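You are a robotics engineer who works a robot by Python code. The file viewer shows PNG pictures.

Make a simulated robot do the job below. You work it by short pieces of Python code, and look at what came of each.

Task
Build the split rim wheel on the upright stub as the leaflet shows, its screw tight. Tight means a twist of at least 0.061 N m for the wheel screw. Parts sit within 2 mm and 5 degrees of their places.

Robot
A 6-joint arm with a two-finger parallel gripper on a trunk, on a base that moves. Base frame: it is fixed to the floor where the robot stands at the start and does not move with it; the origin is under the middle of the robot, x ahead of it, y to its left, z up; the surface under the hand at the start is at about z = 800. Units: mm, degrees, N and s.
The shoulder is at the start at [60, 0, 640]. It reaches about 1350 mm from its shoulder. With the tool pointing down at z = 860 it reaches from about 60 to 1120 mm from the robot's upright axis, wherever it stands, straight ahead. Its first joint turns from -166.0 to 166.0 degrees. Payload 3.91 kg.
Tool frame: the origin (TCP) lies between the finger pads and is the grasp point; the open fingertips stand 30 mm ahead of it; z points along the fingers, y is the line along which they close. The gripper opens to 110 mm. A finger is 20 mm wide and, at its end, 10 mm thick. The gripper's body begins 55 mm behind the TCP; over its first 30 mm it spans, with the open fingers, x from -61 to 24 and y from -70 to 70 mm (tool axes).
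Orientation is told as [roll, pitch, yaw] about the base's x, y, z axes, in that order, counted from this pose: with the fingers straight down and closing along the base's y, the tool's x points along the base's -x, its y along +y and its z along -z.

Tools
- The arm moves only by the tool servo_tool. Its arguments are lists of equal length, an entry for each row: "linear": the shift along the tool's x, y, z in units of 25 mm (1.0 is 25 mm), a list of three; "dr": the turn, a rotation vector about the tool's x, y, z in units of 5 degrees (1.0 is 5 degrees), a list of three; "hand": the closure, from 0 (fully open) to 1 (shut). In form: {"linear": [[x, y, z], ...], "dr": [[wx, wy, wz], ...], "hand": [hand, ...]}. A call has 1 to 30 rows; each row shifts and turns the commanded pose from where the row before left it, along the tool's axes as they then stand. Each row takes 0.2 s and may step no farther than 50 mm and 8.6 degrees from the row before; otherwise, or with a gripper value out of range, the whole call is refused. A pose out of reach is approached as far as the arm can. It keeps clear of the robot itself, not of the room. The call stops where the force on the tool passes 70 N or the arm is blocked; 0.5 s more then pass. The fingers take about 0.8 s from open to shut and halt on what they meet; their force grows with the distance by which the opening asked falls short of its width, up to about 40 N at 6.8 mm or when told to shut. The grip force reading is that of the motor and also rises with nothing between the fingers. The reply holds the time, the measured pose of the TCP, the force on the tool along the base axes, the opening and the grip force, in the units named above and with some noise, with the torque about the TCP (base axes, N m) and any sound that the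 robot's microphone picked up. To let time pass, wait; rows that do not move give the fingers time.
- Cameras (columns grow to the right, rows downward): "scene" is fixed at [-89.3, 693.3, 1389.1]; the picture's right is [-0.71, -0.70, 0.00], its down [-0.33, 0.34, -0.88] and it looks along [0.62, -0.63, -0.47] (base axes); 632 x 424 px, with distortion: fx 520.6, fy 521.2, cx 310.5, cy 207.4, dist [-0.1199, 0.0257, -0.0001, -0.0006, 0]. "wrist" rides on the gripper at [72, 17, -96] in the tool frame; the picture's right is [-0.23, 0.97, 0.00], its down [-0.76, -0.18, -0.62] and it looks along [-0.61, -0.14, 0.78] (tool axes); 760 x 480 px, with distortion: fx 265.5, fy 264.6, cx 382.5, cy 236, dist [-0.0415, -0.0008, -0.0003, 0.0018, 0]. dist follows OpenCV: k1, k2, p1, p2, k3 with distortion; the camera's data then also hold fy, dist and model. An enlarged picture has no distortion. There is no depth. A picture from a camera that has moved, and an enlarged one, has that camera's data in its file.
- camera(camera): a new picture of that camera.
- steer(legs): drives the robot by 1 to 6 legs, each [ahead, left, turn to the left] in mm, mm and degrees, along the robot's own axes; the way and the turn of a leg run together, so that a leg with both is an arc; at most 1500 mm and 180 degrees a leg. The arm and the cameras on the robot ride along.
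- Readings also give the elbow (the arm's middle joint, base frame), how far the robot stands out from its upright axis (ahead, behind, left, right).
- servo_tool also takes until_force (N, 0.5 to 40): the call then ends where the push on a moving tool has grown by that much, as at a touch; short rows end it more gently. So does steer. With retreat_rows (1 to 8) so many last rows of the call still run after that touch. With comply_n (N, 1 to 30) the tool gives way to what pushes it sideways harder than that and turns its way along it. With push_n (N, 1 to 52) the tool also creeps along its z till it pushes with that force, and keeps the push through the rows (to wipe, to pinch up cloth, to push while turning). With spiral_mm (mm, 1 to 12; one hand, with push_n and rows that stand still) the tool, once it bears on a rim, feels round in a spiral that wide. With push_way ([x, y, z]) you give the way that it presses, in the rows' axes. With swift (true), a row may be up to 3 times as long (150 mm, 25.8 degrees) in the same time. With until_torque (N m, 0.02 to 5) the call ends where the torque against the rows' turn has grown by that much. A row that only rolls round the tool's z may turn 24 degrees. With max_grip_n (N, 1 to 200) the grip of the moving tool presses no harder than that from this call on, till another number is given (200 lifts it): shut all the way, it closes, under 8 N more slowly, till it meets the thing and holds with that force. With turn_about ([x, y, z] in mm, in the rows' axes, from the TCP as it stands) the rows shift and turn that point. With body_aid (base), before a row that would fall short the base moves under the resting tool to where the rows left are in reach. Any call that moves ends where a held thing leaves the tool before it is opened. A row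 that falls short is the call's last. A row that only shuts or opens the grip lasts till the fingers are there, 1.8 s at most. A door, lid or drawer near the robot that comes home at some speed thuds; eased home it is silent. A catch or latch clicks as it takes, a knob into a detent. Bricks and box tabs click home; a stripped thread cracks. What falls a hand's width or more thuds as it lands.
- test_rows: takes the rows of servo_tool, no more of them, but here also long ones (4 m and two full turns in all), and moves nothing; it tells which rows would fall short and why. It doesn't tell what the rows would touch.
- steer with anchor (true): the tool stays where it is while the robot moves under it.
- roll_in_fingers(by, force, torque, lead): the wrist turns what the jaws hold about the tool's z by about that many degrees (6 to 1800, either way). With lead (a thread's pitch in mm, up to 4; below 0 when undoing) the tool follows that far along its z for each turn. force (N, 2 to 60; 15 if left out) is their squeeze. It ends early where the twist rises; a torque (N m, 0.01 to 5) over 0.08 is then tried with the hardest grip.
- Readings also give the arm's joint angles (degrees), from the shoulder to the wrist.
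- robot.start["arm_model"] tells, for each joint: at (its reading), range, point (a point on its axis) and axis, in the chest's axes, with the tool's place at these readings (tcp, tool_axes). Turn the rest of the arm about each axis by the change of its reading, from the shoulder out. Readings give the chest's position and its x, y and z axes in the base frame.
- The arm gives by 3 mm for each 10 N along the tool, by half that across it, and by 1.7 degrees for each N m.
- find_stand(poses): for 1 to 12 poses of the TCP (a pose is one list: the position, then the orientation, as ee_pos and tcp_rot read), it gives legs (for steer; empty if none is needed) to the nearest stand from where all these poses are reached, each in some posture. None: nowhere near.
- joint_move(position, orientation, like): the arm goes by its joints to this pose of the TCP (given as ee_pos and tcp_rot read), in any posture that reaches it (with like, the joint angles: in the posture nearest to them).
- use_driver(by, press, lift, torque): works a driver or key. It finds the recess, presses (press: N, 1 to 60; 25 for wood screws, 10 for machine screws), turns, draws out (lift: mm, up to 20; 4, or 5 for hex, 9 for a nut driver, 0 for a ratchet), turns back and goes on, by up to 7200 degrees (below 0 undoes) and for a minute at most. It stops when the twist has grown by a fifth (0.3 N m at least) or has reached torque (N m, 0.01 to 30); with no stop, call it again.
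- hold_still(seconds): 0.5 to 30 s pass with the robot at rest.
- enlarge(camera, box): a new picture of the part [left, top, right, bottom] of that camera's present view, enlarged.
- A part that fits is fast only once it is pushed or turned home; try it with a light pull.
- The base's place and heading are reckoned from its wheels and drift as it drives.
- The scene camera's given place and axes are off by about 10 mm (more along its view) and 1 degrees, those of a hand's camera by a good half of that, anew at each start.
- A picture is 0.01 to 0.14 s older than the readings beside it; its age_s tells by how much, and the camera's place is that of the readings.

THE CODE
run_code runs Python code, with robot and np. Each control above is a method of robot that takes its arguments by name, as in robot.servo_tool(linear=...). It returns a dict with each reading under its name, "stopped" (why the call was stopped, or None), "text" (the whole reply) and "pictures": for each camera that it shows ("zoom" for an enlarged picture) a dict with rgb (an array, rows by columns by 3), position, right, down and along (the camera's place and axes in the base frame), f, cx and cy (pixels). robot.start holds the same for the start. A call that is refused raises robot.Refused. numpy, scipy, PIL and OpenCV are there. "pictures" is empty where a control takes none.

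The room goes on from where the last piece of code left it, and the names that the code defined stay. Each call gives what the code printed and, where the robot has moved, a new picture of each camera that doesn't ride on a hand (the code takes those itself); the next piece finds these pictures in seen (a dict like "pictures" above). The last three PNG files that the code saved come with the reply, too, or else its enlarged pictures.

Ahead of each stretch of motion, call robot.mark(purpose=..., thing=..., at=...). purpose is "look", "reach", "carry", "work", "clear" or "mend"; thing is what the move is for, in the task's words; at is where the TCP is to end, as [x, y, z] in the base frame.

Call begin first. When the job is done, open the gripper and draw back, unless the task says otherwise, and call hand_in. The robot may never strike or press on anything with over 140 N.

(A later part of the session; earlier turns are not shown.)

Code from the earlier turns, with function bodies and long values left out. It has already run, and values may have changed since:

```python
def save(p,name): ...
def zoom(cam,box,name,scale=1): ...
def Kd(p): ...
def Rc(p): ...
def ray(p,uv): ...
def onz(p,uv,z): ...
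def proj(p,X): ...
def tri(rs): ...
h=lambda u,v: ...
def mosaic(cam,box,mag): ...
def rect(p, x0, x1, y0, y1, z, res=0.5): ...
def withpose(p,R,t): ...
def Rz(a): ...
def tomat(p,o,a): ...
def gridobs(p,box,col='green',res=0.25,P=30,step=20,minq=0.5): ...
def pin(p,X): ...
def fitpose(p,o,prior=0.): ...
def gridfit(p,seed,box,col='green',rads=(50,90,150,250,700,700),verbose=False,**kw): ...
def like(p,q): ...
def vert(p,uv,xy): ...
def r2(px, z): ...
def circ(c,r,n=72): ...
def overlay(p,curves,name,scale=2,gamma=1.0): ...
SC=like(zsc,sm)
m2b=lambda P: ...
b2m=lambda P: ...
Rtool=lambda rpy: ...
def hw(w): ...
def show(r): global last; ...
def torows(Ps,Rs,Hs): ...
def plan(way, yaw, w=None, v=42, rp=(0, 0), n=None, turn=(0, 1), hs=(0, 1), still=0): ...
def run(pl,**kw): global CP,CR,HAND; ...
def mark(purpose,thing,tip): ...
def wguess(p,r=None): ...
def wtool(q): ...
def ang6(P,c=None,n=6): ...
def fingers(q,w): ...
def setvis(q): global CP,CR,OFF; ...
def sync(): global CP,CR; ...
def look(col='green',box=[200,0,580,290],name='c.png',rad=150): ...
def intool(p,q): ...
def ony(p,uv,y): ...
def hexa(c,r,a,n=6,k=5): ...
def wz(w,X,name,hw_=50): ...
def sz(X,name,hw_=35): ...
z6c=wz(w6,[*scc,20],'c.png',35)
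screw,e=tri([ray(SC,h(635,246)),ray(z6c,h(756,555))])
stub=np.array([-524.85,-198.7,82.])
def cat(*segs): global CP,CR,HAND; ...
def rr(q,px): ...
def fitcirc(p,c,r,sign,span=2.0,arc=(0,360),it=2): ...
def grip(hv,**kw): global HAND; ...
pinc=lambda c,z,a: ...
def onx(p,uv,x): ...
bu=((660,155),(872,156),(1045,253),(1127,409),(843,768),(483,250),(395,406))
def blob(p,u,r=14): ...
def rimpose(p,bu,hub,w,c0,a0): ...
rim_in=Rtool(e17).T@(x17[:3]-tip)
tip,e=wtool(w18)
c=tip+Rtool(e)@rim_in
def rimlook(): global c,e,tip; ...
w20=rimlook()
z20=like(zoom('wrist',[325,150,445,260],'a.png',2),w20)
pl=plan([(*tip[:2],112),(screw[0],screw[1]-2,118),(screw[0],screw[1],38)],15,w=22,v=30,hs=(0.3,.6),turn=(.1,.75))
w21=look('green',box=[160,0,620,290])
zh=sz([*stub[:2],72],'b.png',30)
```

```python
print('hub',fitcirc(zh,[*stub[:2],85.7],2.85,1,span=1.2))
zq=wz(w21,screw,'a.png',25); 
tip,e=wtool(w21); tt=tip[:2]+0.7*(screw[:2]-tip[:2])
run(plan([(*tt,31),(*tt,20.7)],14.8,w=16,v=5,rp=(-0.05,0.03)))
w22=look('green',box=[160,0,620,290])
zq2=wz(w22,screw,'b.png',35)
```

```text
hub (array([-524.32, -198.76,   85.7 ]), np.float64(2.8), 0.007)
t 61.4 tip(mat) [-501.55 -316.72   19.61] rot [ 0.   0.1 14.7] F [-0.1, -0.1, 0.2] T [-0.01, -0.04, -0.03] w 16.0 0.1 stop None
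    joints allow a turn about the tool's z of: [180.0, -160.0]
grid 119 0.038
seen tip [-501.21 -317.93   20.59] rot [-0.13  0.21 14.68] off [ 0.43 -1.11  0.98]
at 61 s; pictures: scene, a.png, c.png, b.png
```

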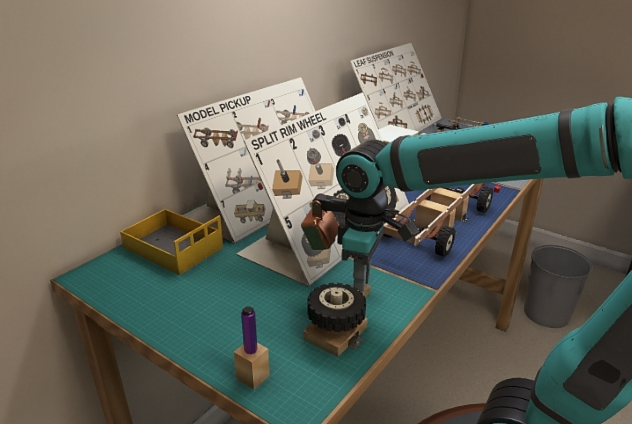

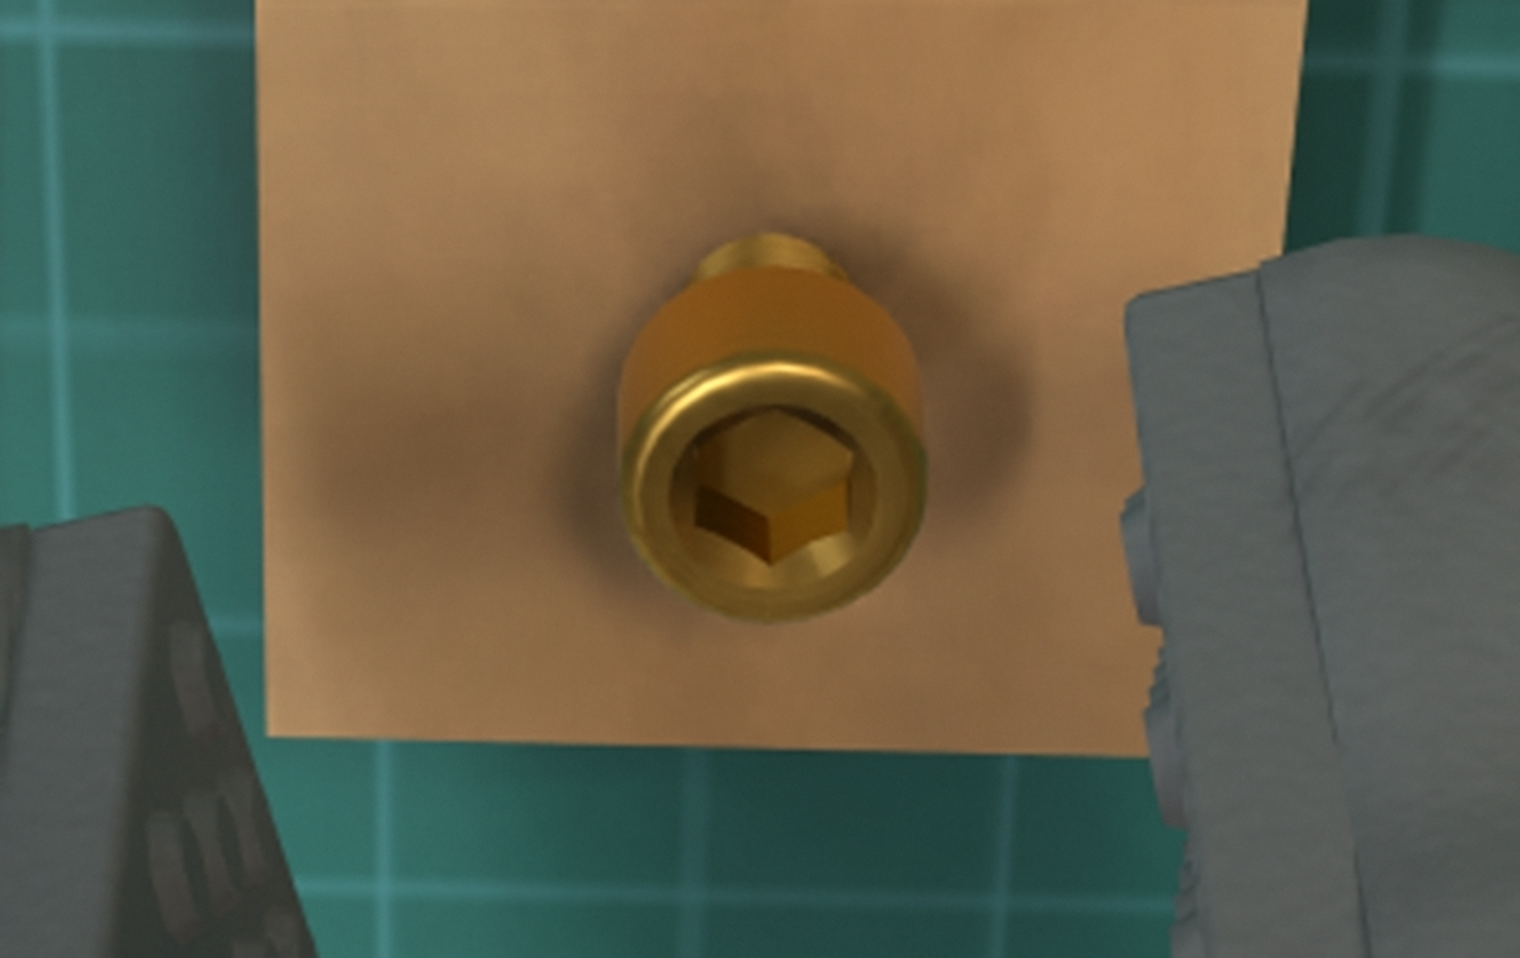

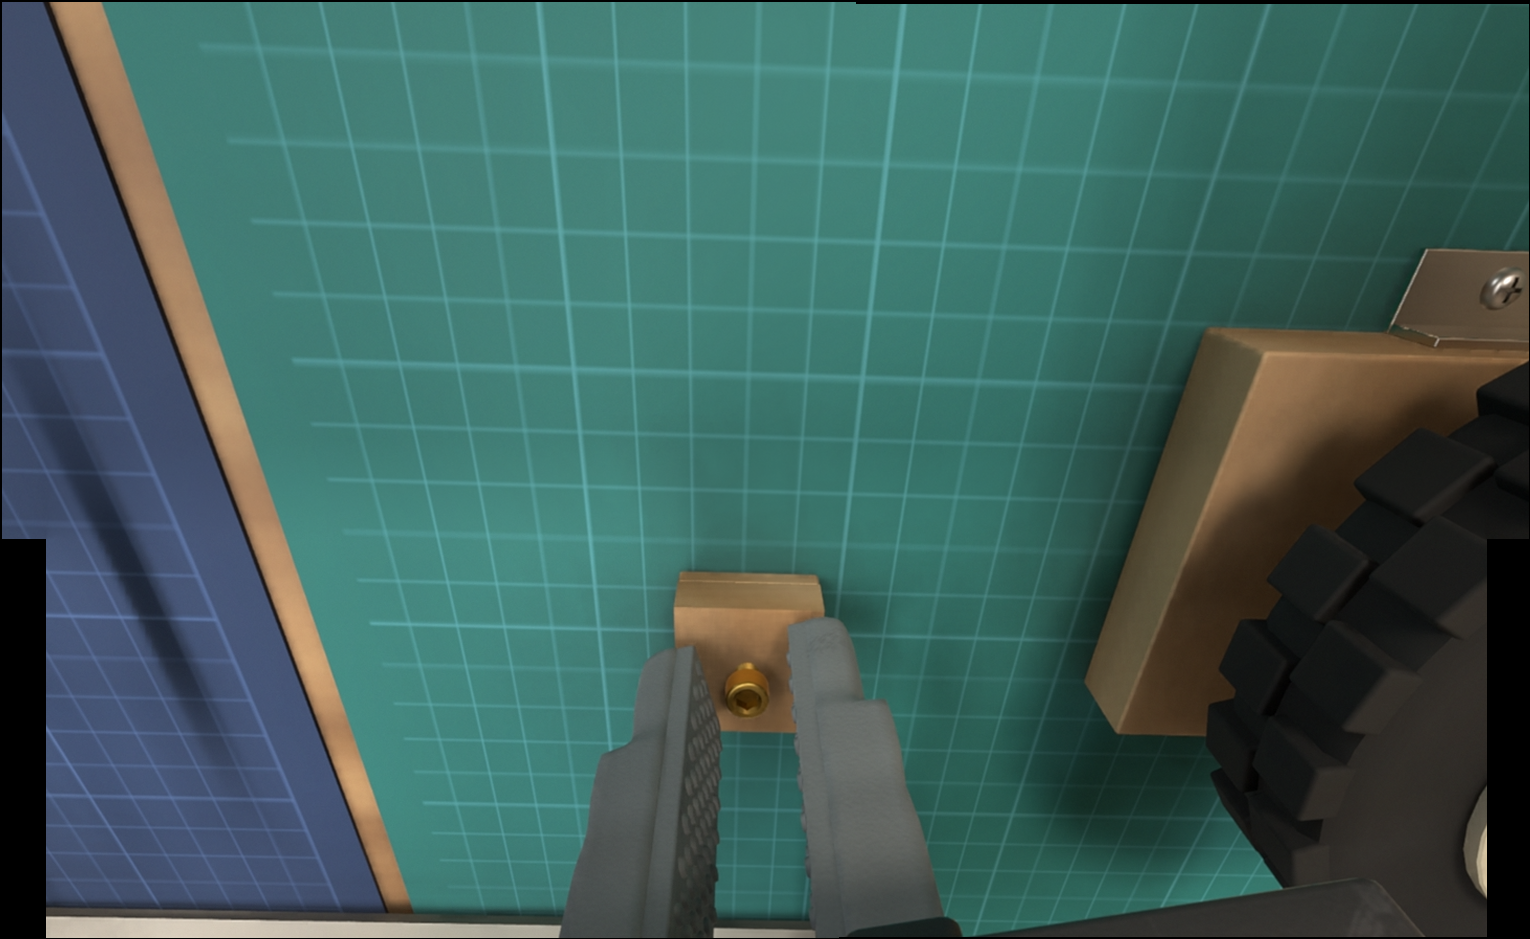

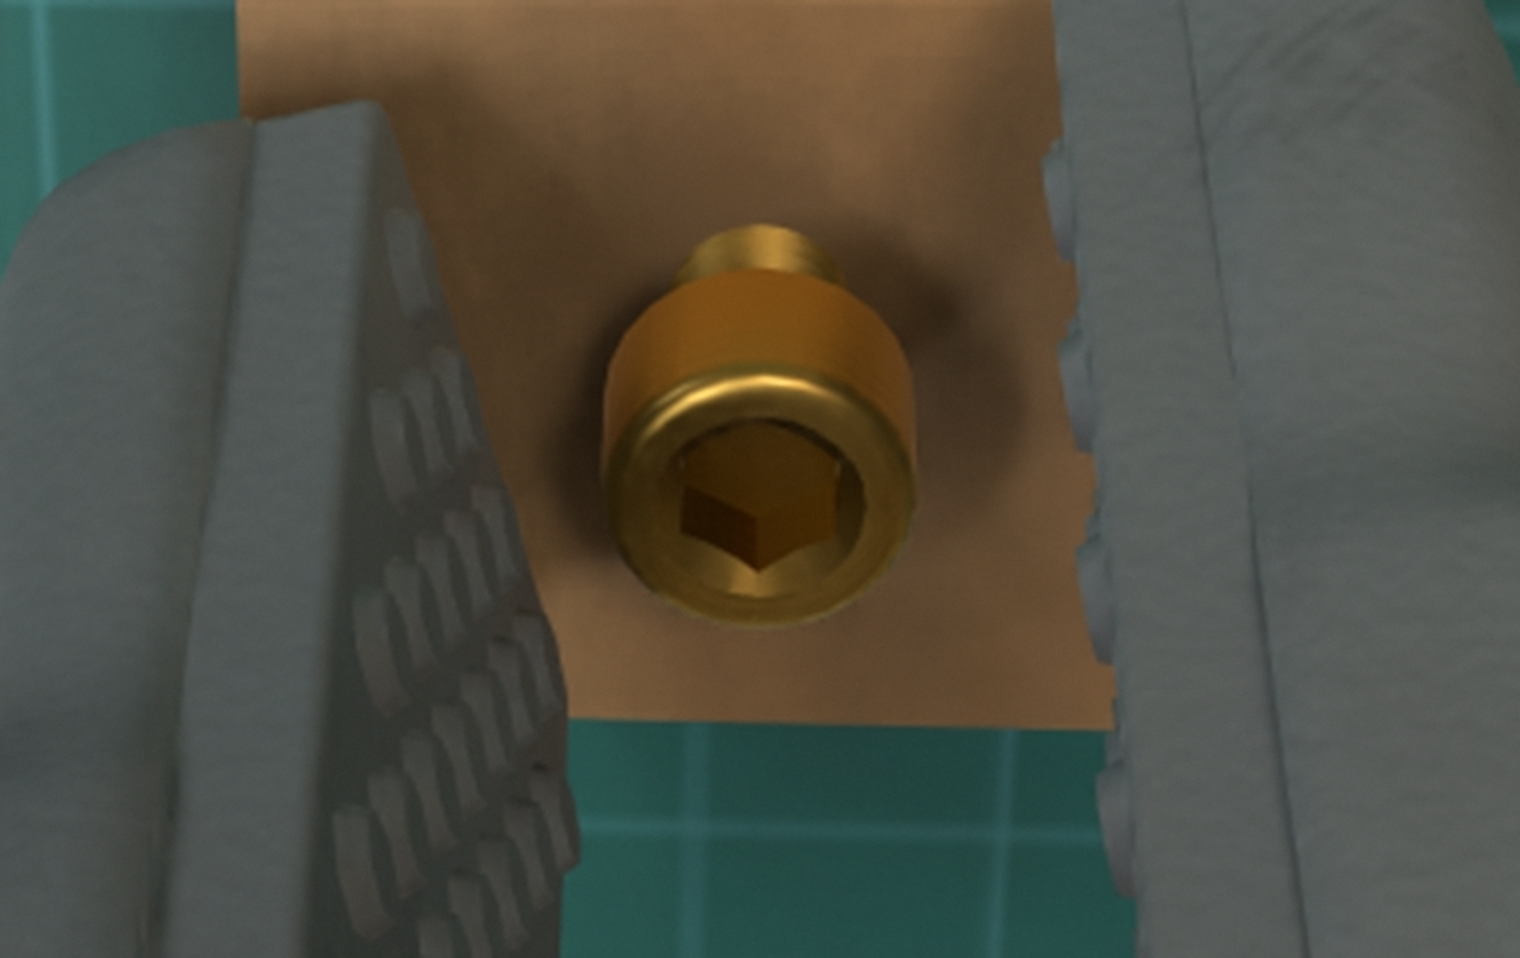

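```python
screw,e_=tri([ray(SC,h(635,246)),ray(z6c,h(756,555)),ray(zq,h(773,496)),ray(zq2,h(760,507))]); print(screw,e_)
tip,e=wtool(w22); tt=tip[:2]+0.65*(screw[:2]-tip[:2])
run(plan([(*tt,20.6)],e[2],n=1,rp=(e[0],e[1])))
w23=look('green',box=[160,0,620,290])
```

```text
[-499.74 -318.74   25.9 ] [np.float64(0.21833197949122546), np.float64(0.095160415199718), np.float64(0.045373226369073164), np.float64(0.09259906159989834)]
t 61.9 tip(mat) [-498.99 -319.22   20.61] rot [ 0.   0.1 14.7] F [-0.2, 0.3, -0.1] T [0.01, 0.0, 0.01] w 16.0 0.0 stop None
    joints allow a turn about the tool's z of: [180.0, -160.0]
grid 121 0.035
seen tip [-500.07 -318.96   20.49] rot [-0.11  0.2  14.66] off [-0.99  0.35 -0.12]
at 62 s; pictures: scene, c.png
```

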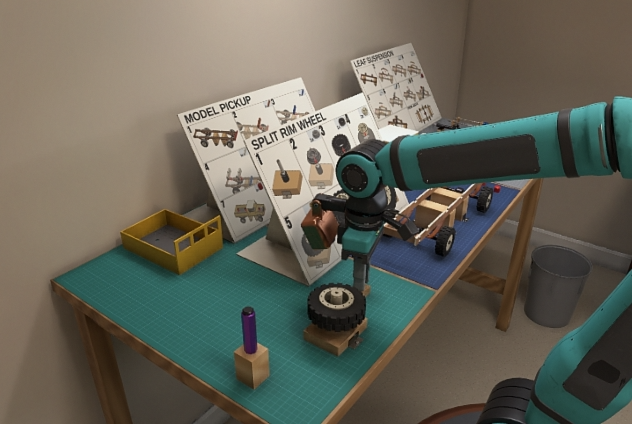

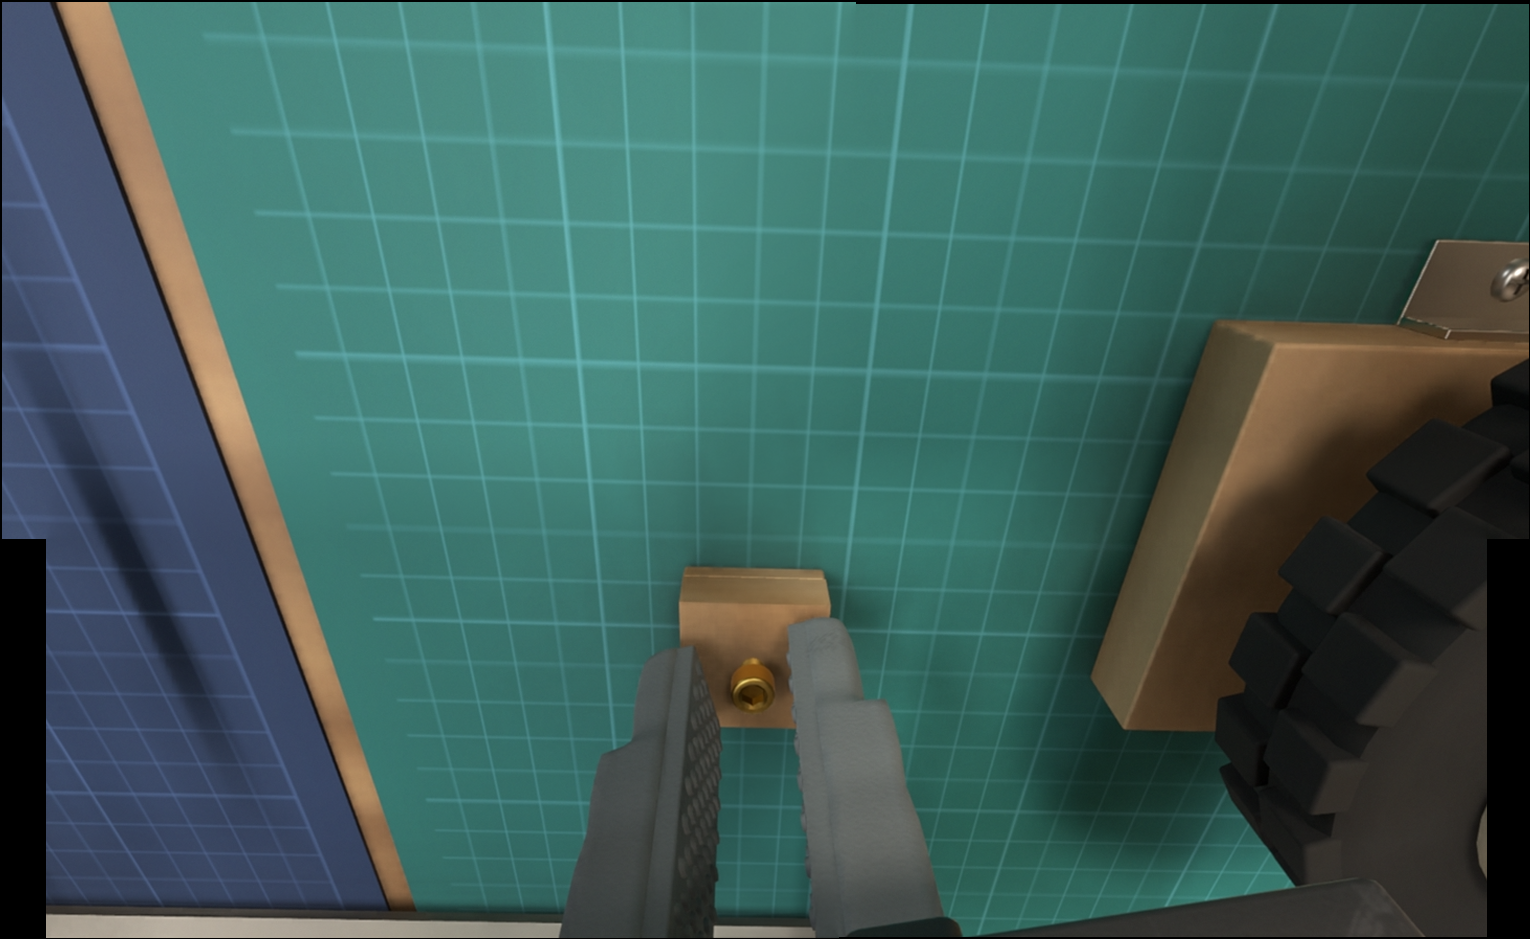

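```python
grip(1.0,max_grip_n=25)
tip,e=wtool(w23)
mark('carry','wheel screw',(stub[0],stub[1],98))
run(plan([tip+[0,0,24]],e[2],v=7,rp=(e[0],e[1])))
w24=look('green',box=[160,0,620,290]); tip,e=wtool(w24)
z24=like(zoom('wrist',[355,188,415,226],'a.png',2),w24)
s24=sz(tip-[0,0,15],'b.png',20)
```

```text
t 62.8 tip(mat) [-499.36 -319.67   20.71] rot [-0.1  0.1 15.1] F [0.2, -0.2, -0.1] T [0.0, 0.01, 0.02] w 6.9 34.5 stop None
    mean force: [-0.01, -0.16, -0.33]
    joints allow a turn about the tool's z of: [180.0, -160.0]
t 64.3 tip(mat) [-499.49 -316.42   44.31] rot [-0.1  0.1 15.1] F [0.5, -0.1, 0.5] T [-0.01, -0.01, 0.01] w 6.8 34.0 stop None
    joints allow a turn about the tool's z of: [180.0, -160.0]
grid 160 0.041
seen tip [-500.08 -318.21   44.04] rot [-0.07  0.29 15.15] off [-0.45 -1.72 -0.27]
at 64 s; pictures: scene, c.png, a.png, b.png
```

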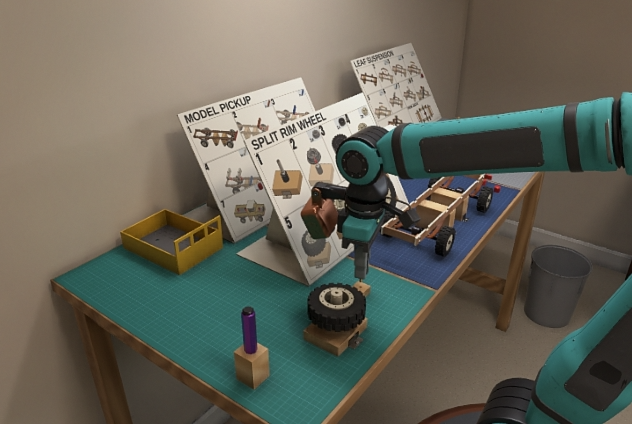

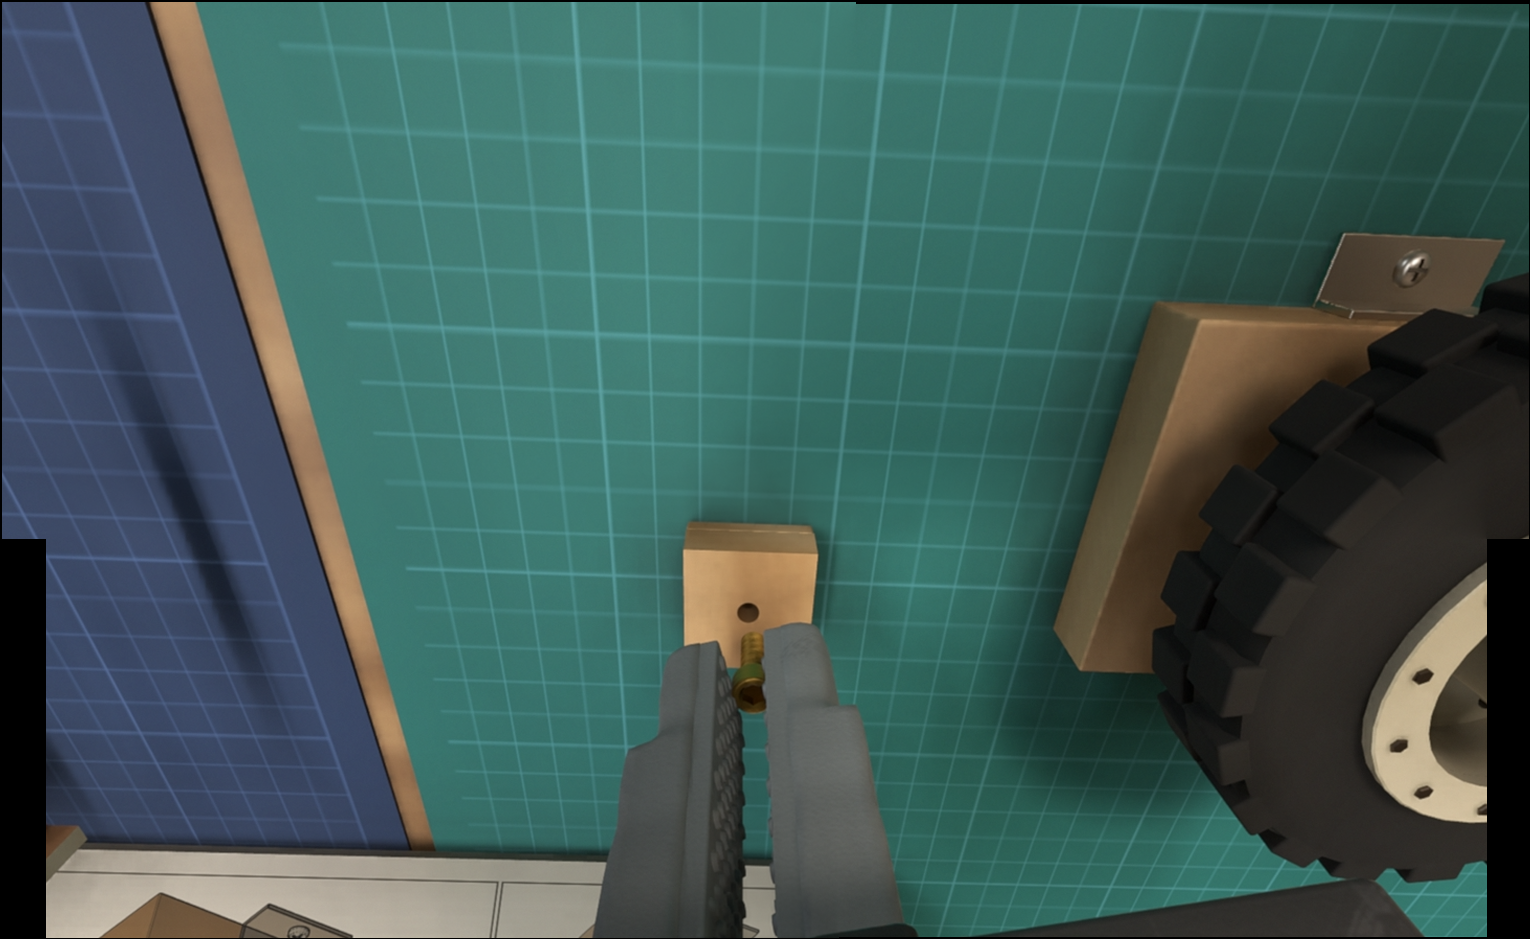

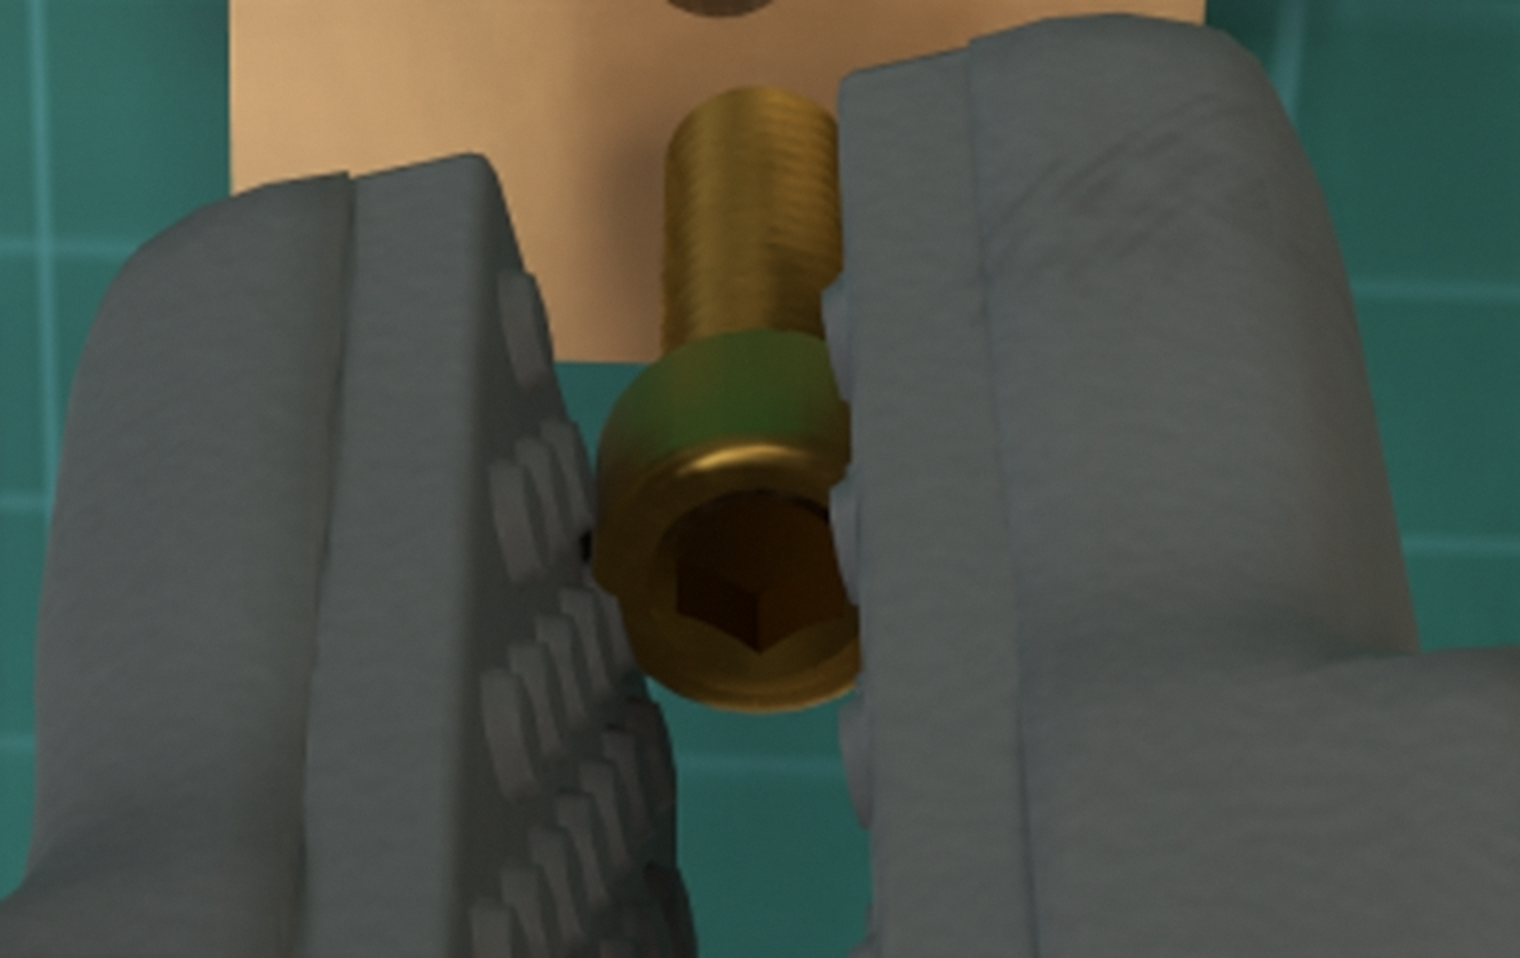

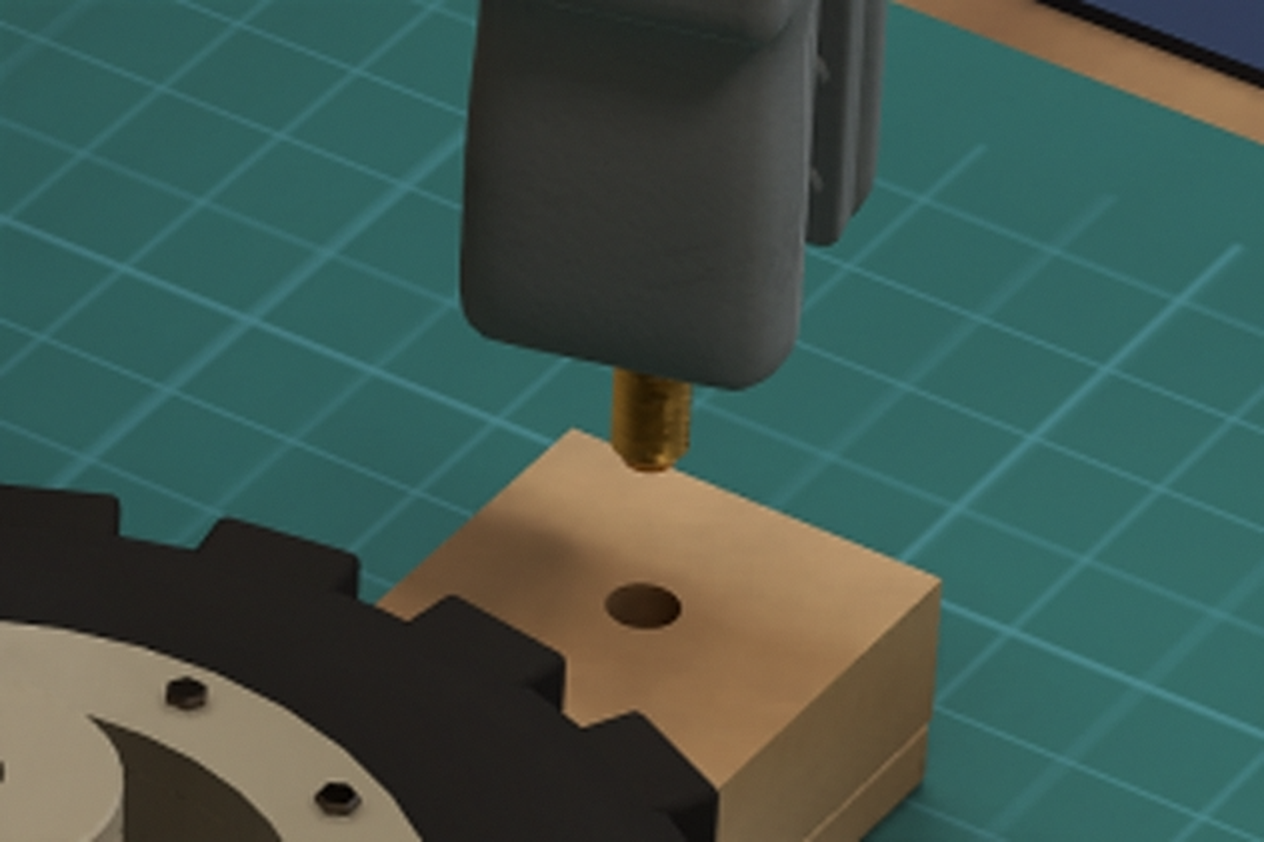

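```python
R=Rtool(e)
hd=onz(z24,h(761,585),tip[2]+5.3); print('head',hd-tip)
# centre of the last full ring of the shank
X,e_=tri([ray(s24,h(650,440)),ray(z24,h(755,167))]); print('ring',X-tip,e_)
cs=[circ(X,2.45,24),circ(hd-[0,0,5],4.25,36),circ(hd-[0,0,.4],4.25,36),circ(X-[0,0,1.3],1.5,12)]
overlay(z24,cs,'a.png',2,.7); overlay(s24,cs,'b.png',2,.7)
```

```text
head [0.43 0.32 5.3 ]
ring [ -0.08   0.33 -14.47] [np.float64(0.09813771412435927), np.float64(0.09813771412435329)]
at 64 s; pictures: a.png, b.png
```

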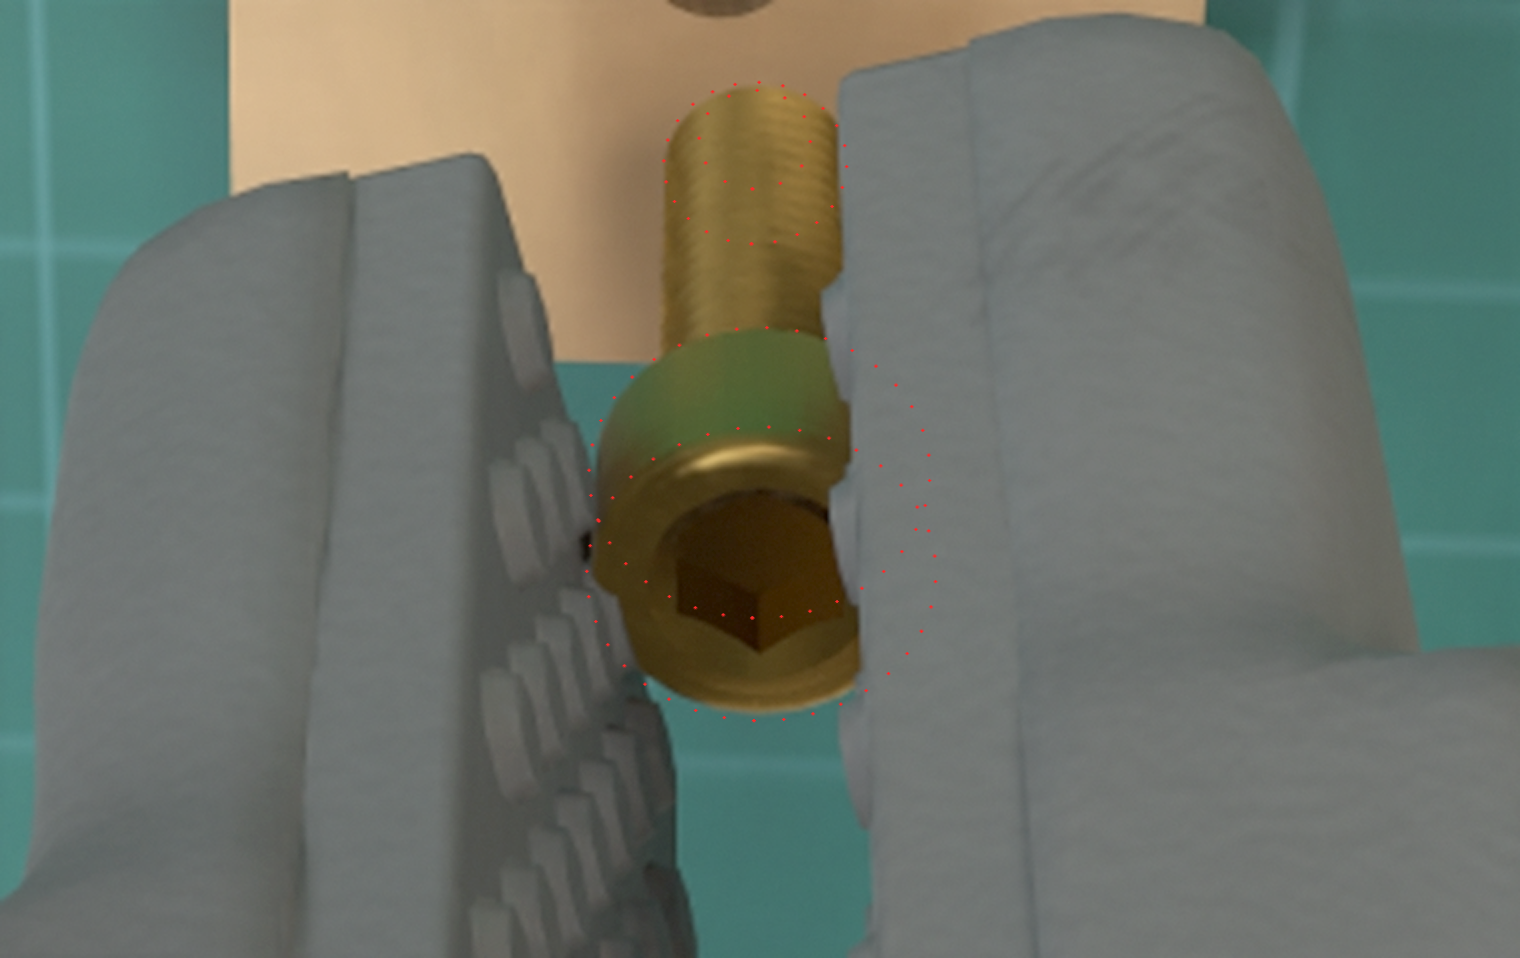

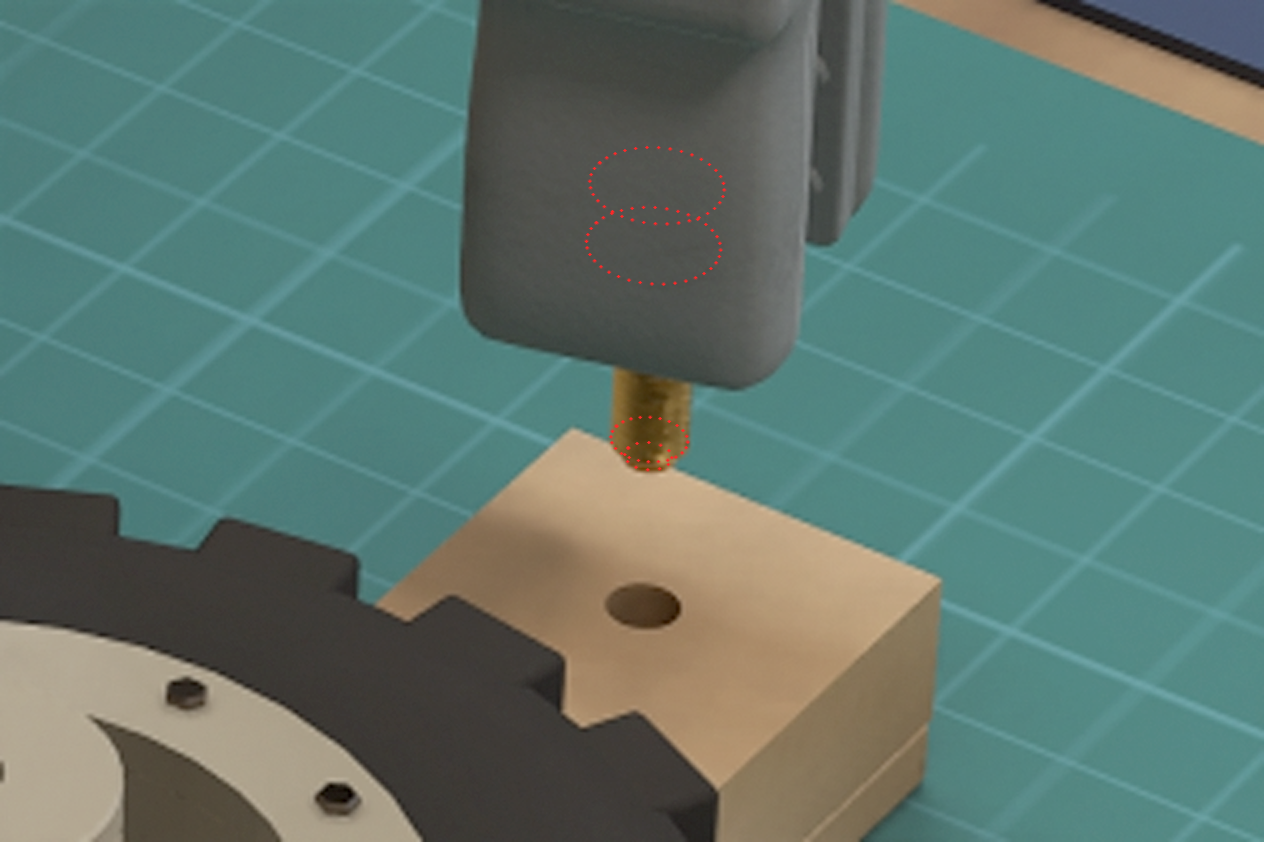

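```python
scr_in=R.T@np.array([0,0.3,-15.8]); hd_in=R.T@(hd-tip)
hole=np.array([-524.55,-198.73,85.7]); t4=hole-Rtool([0,0,120])@scr_in; print(t4)
pl=plan([(tip[0],tip[1]+5,128),(t4[0],t4[1]-5,130),(t4[0],t4[1],108)],120,v=30,turn=(0,.97))
print(np.array([b2m(p)-[0,0,30] for p in pl[0]]))
print(robot.test_rows(**torows(*pl))['text'])
run(pl)
def scrlook():
    global tip,e,c
    w=look('green',box=[160,0,620,290]); tip,e=wtool(w); c=tip+Rtool(e)@scr_in; print('screw tip',c); return w
w25=scrlook()
s25=sz(hole+[0,0,8],'b.png',20)
```

```text
[-524.2  -198.71  101.5 ]
[[-499.95 -318.     46.25]
 [-499.99 -317.46   52.86]
 [-500.17 -316.11   63.83]
 [-500.57 -313.59   76.84]
 [-501.27 -309.79   89.53]
 [-502.34 -304.33  101.56]
 [-503.88 -296.77  112.32]
 [-505.96 -286.91  120.88]
 [-508.49 -275.16  126.42]
 [-511.27 -262.44  128.81]
 [-514.11 -249.49  129.  ]
 [-516.92 -236.54  128.3 ]
 [-519.64 -223.71  126.37]
 [-522.14 -211.37  122.27]
 [-523.73 -202.64  115.81]
 [-524.17 -199.33  110.12]
 [-524.2  -198.71  108.  ]]
every row is in reach
t 68.1 tip(mat) [-524.44 -197.17  109.01] rot [ -0.5   0.  119.6] F [0.1, -0.2, -0.5] T [0.0, 0.0, -0.03] w 6.8 33.8 stop None
    joints allow a turn about the tool's z of: [260.0, -70.0]
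grid 353 0.043
seen tip [-524.54 -198.65  109.13] rot [ -0.35   0.19 119.59] off [-0.31 -1.48  0.12]
screw tip [-524.78 -198.66   93.33]
at 68 s; pictures: scene, c.png, b.png
```

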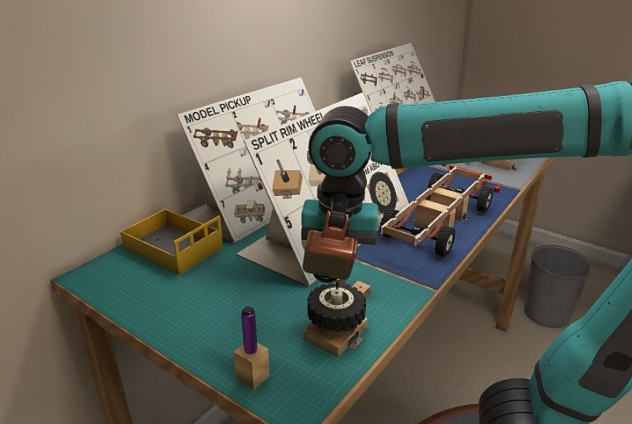

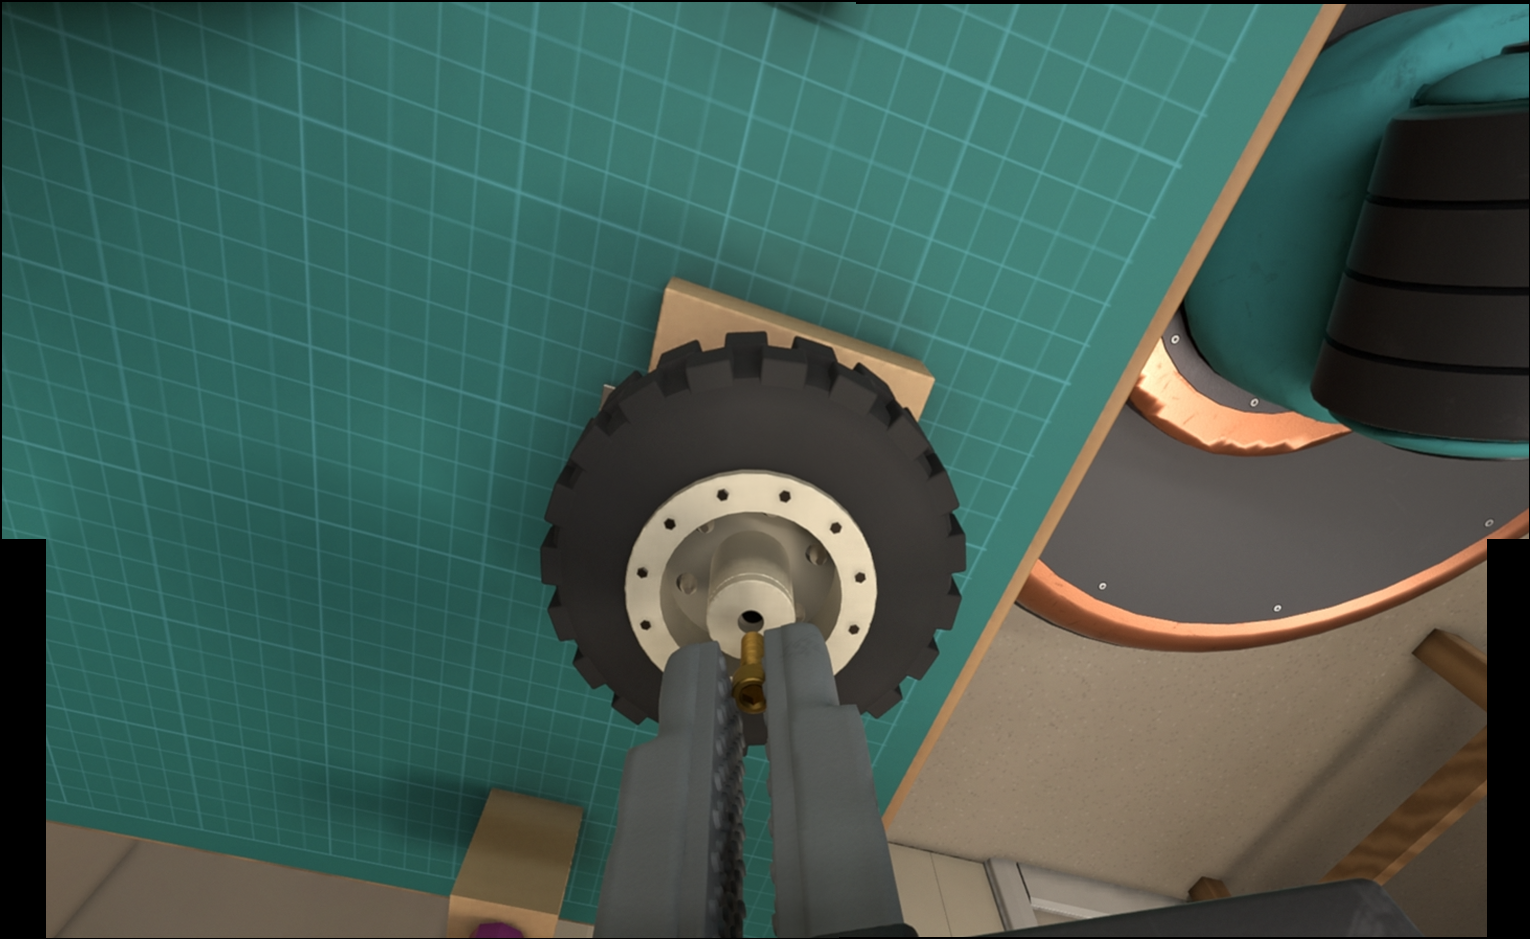

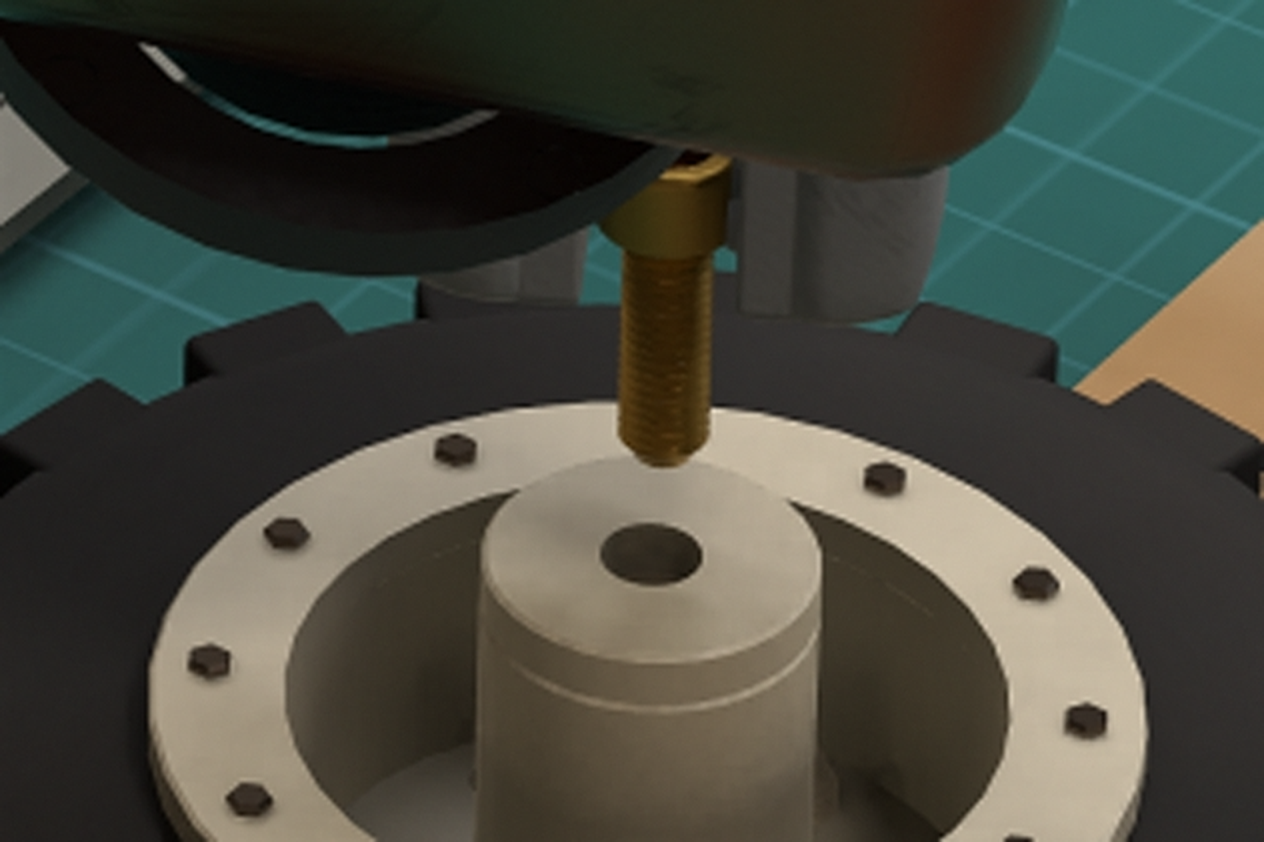

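```python
run(plan([tip+[.3,0,-3],(tip[0]+.3,tip[1],88)],e[2],v=1.8,rp=(-0.15,0.1)),until_force=3)
w26=scrlook()
s26=sz(hole+[0,0,8],'b.png',20)
z26=like(zoom('wrist',[355,188,415,226],'a.png',2),w26)
```

```text
t 71.5 tip(mat) [-523.26 -198.15   88.81] rot [  0.    0.1 119.6] F [2.9, 0.7, -0.6] T [-0.04, -0.05, -0.02] w 6.8 33.9 stop stopped in row 15: the force on the tool changed by as much as was asked; the commanded pose now lies on the row's line, as far along as the tool got
    joints allow a turn about the tool's z of: [260.0, -70.0]
    stopped in row 15: the force on the tool changed by as much as was asked; the commanded pose now lies on the row's line, as far along as the tool got
grid 322 0.041
seen tip [-524.56 -198.99   89.16] rot [  0.03   0.22 119.58] off [-1.33 -0.73  0.35]
screw tip [-524.88 -199.06   73.37]
at 72 s; pictures: scene, c.png, b.png, a.png
```

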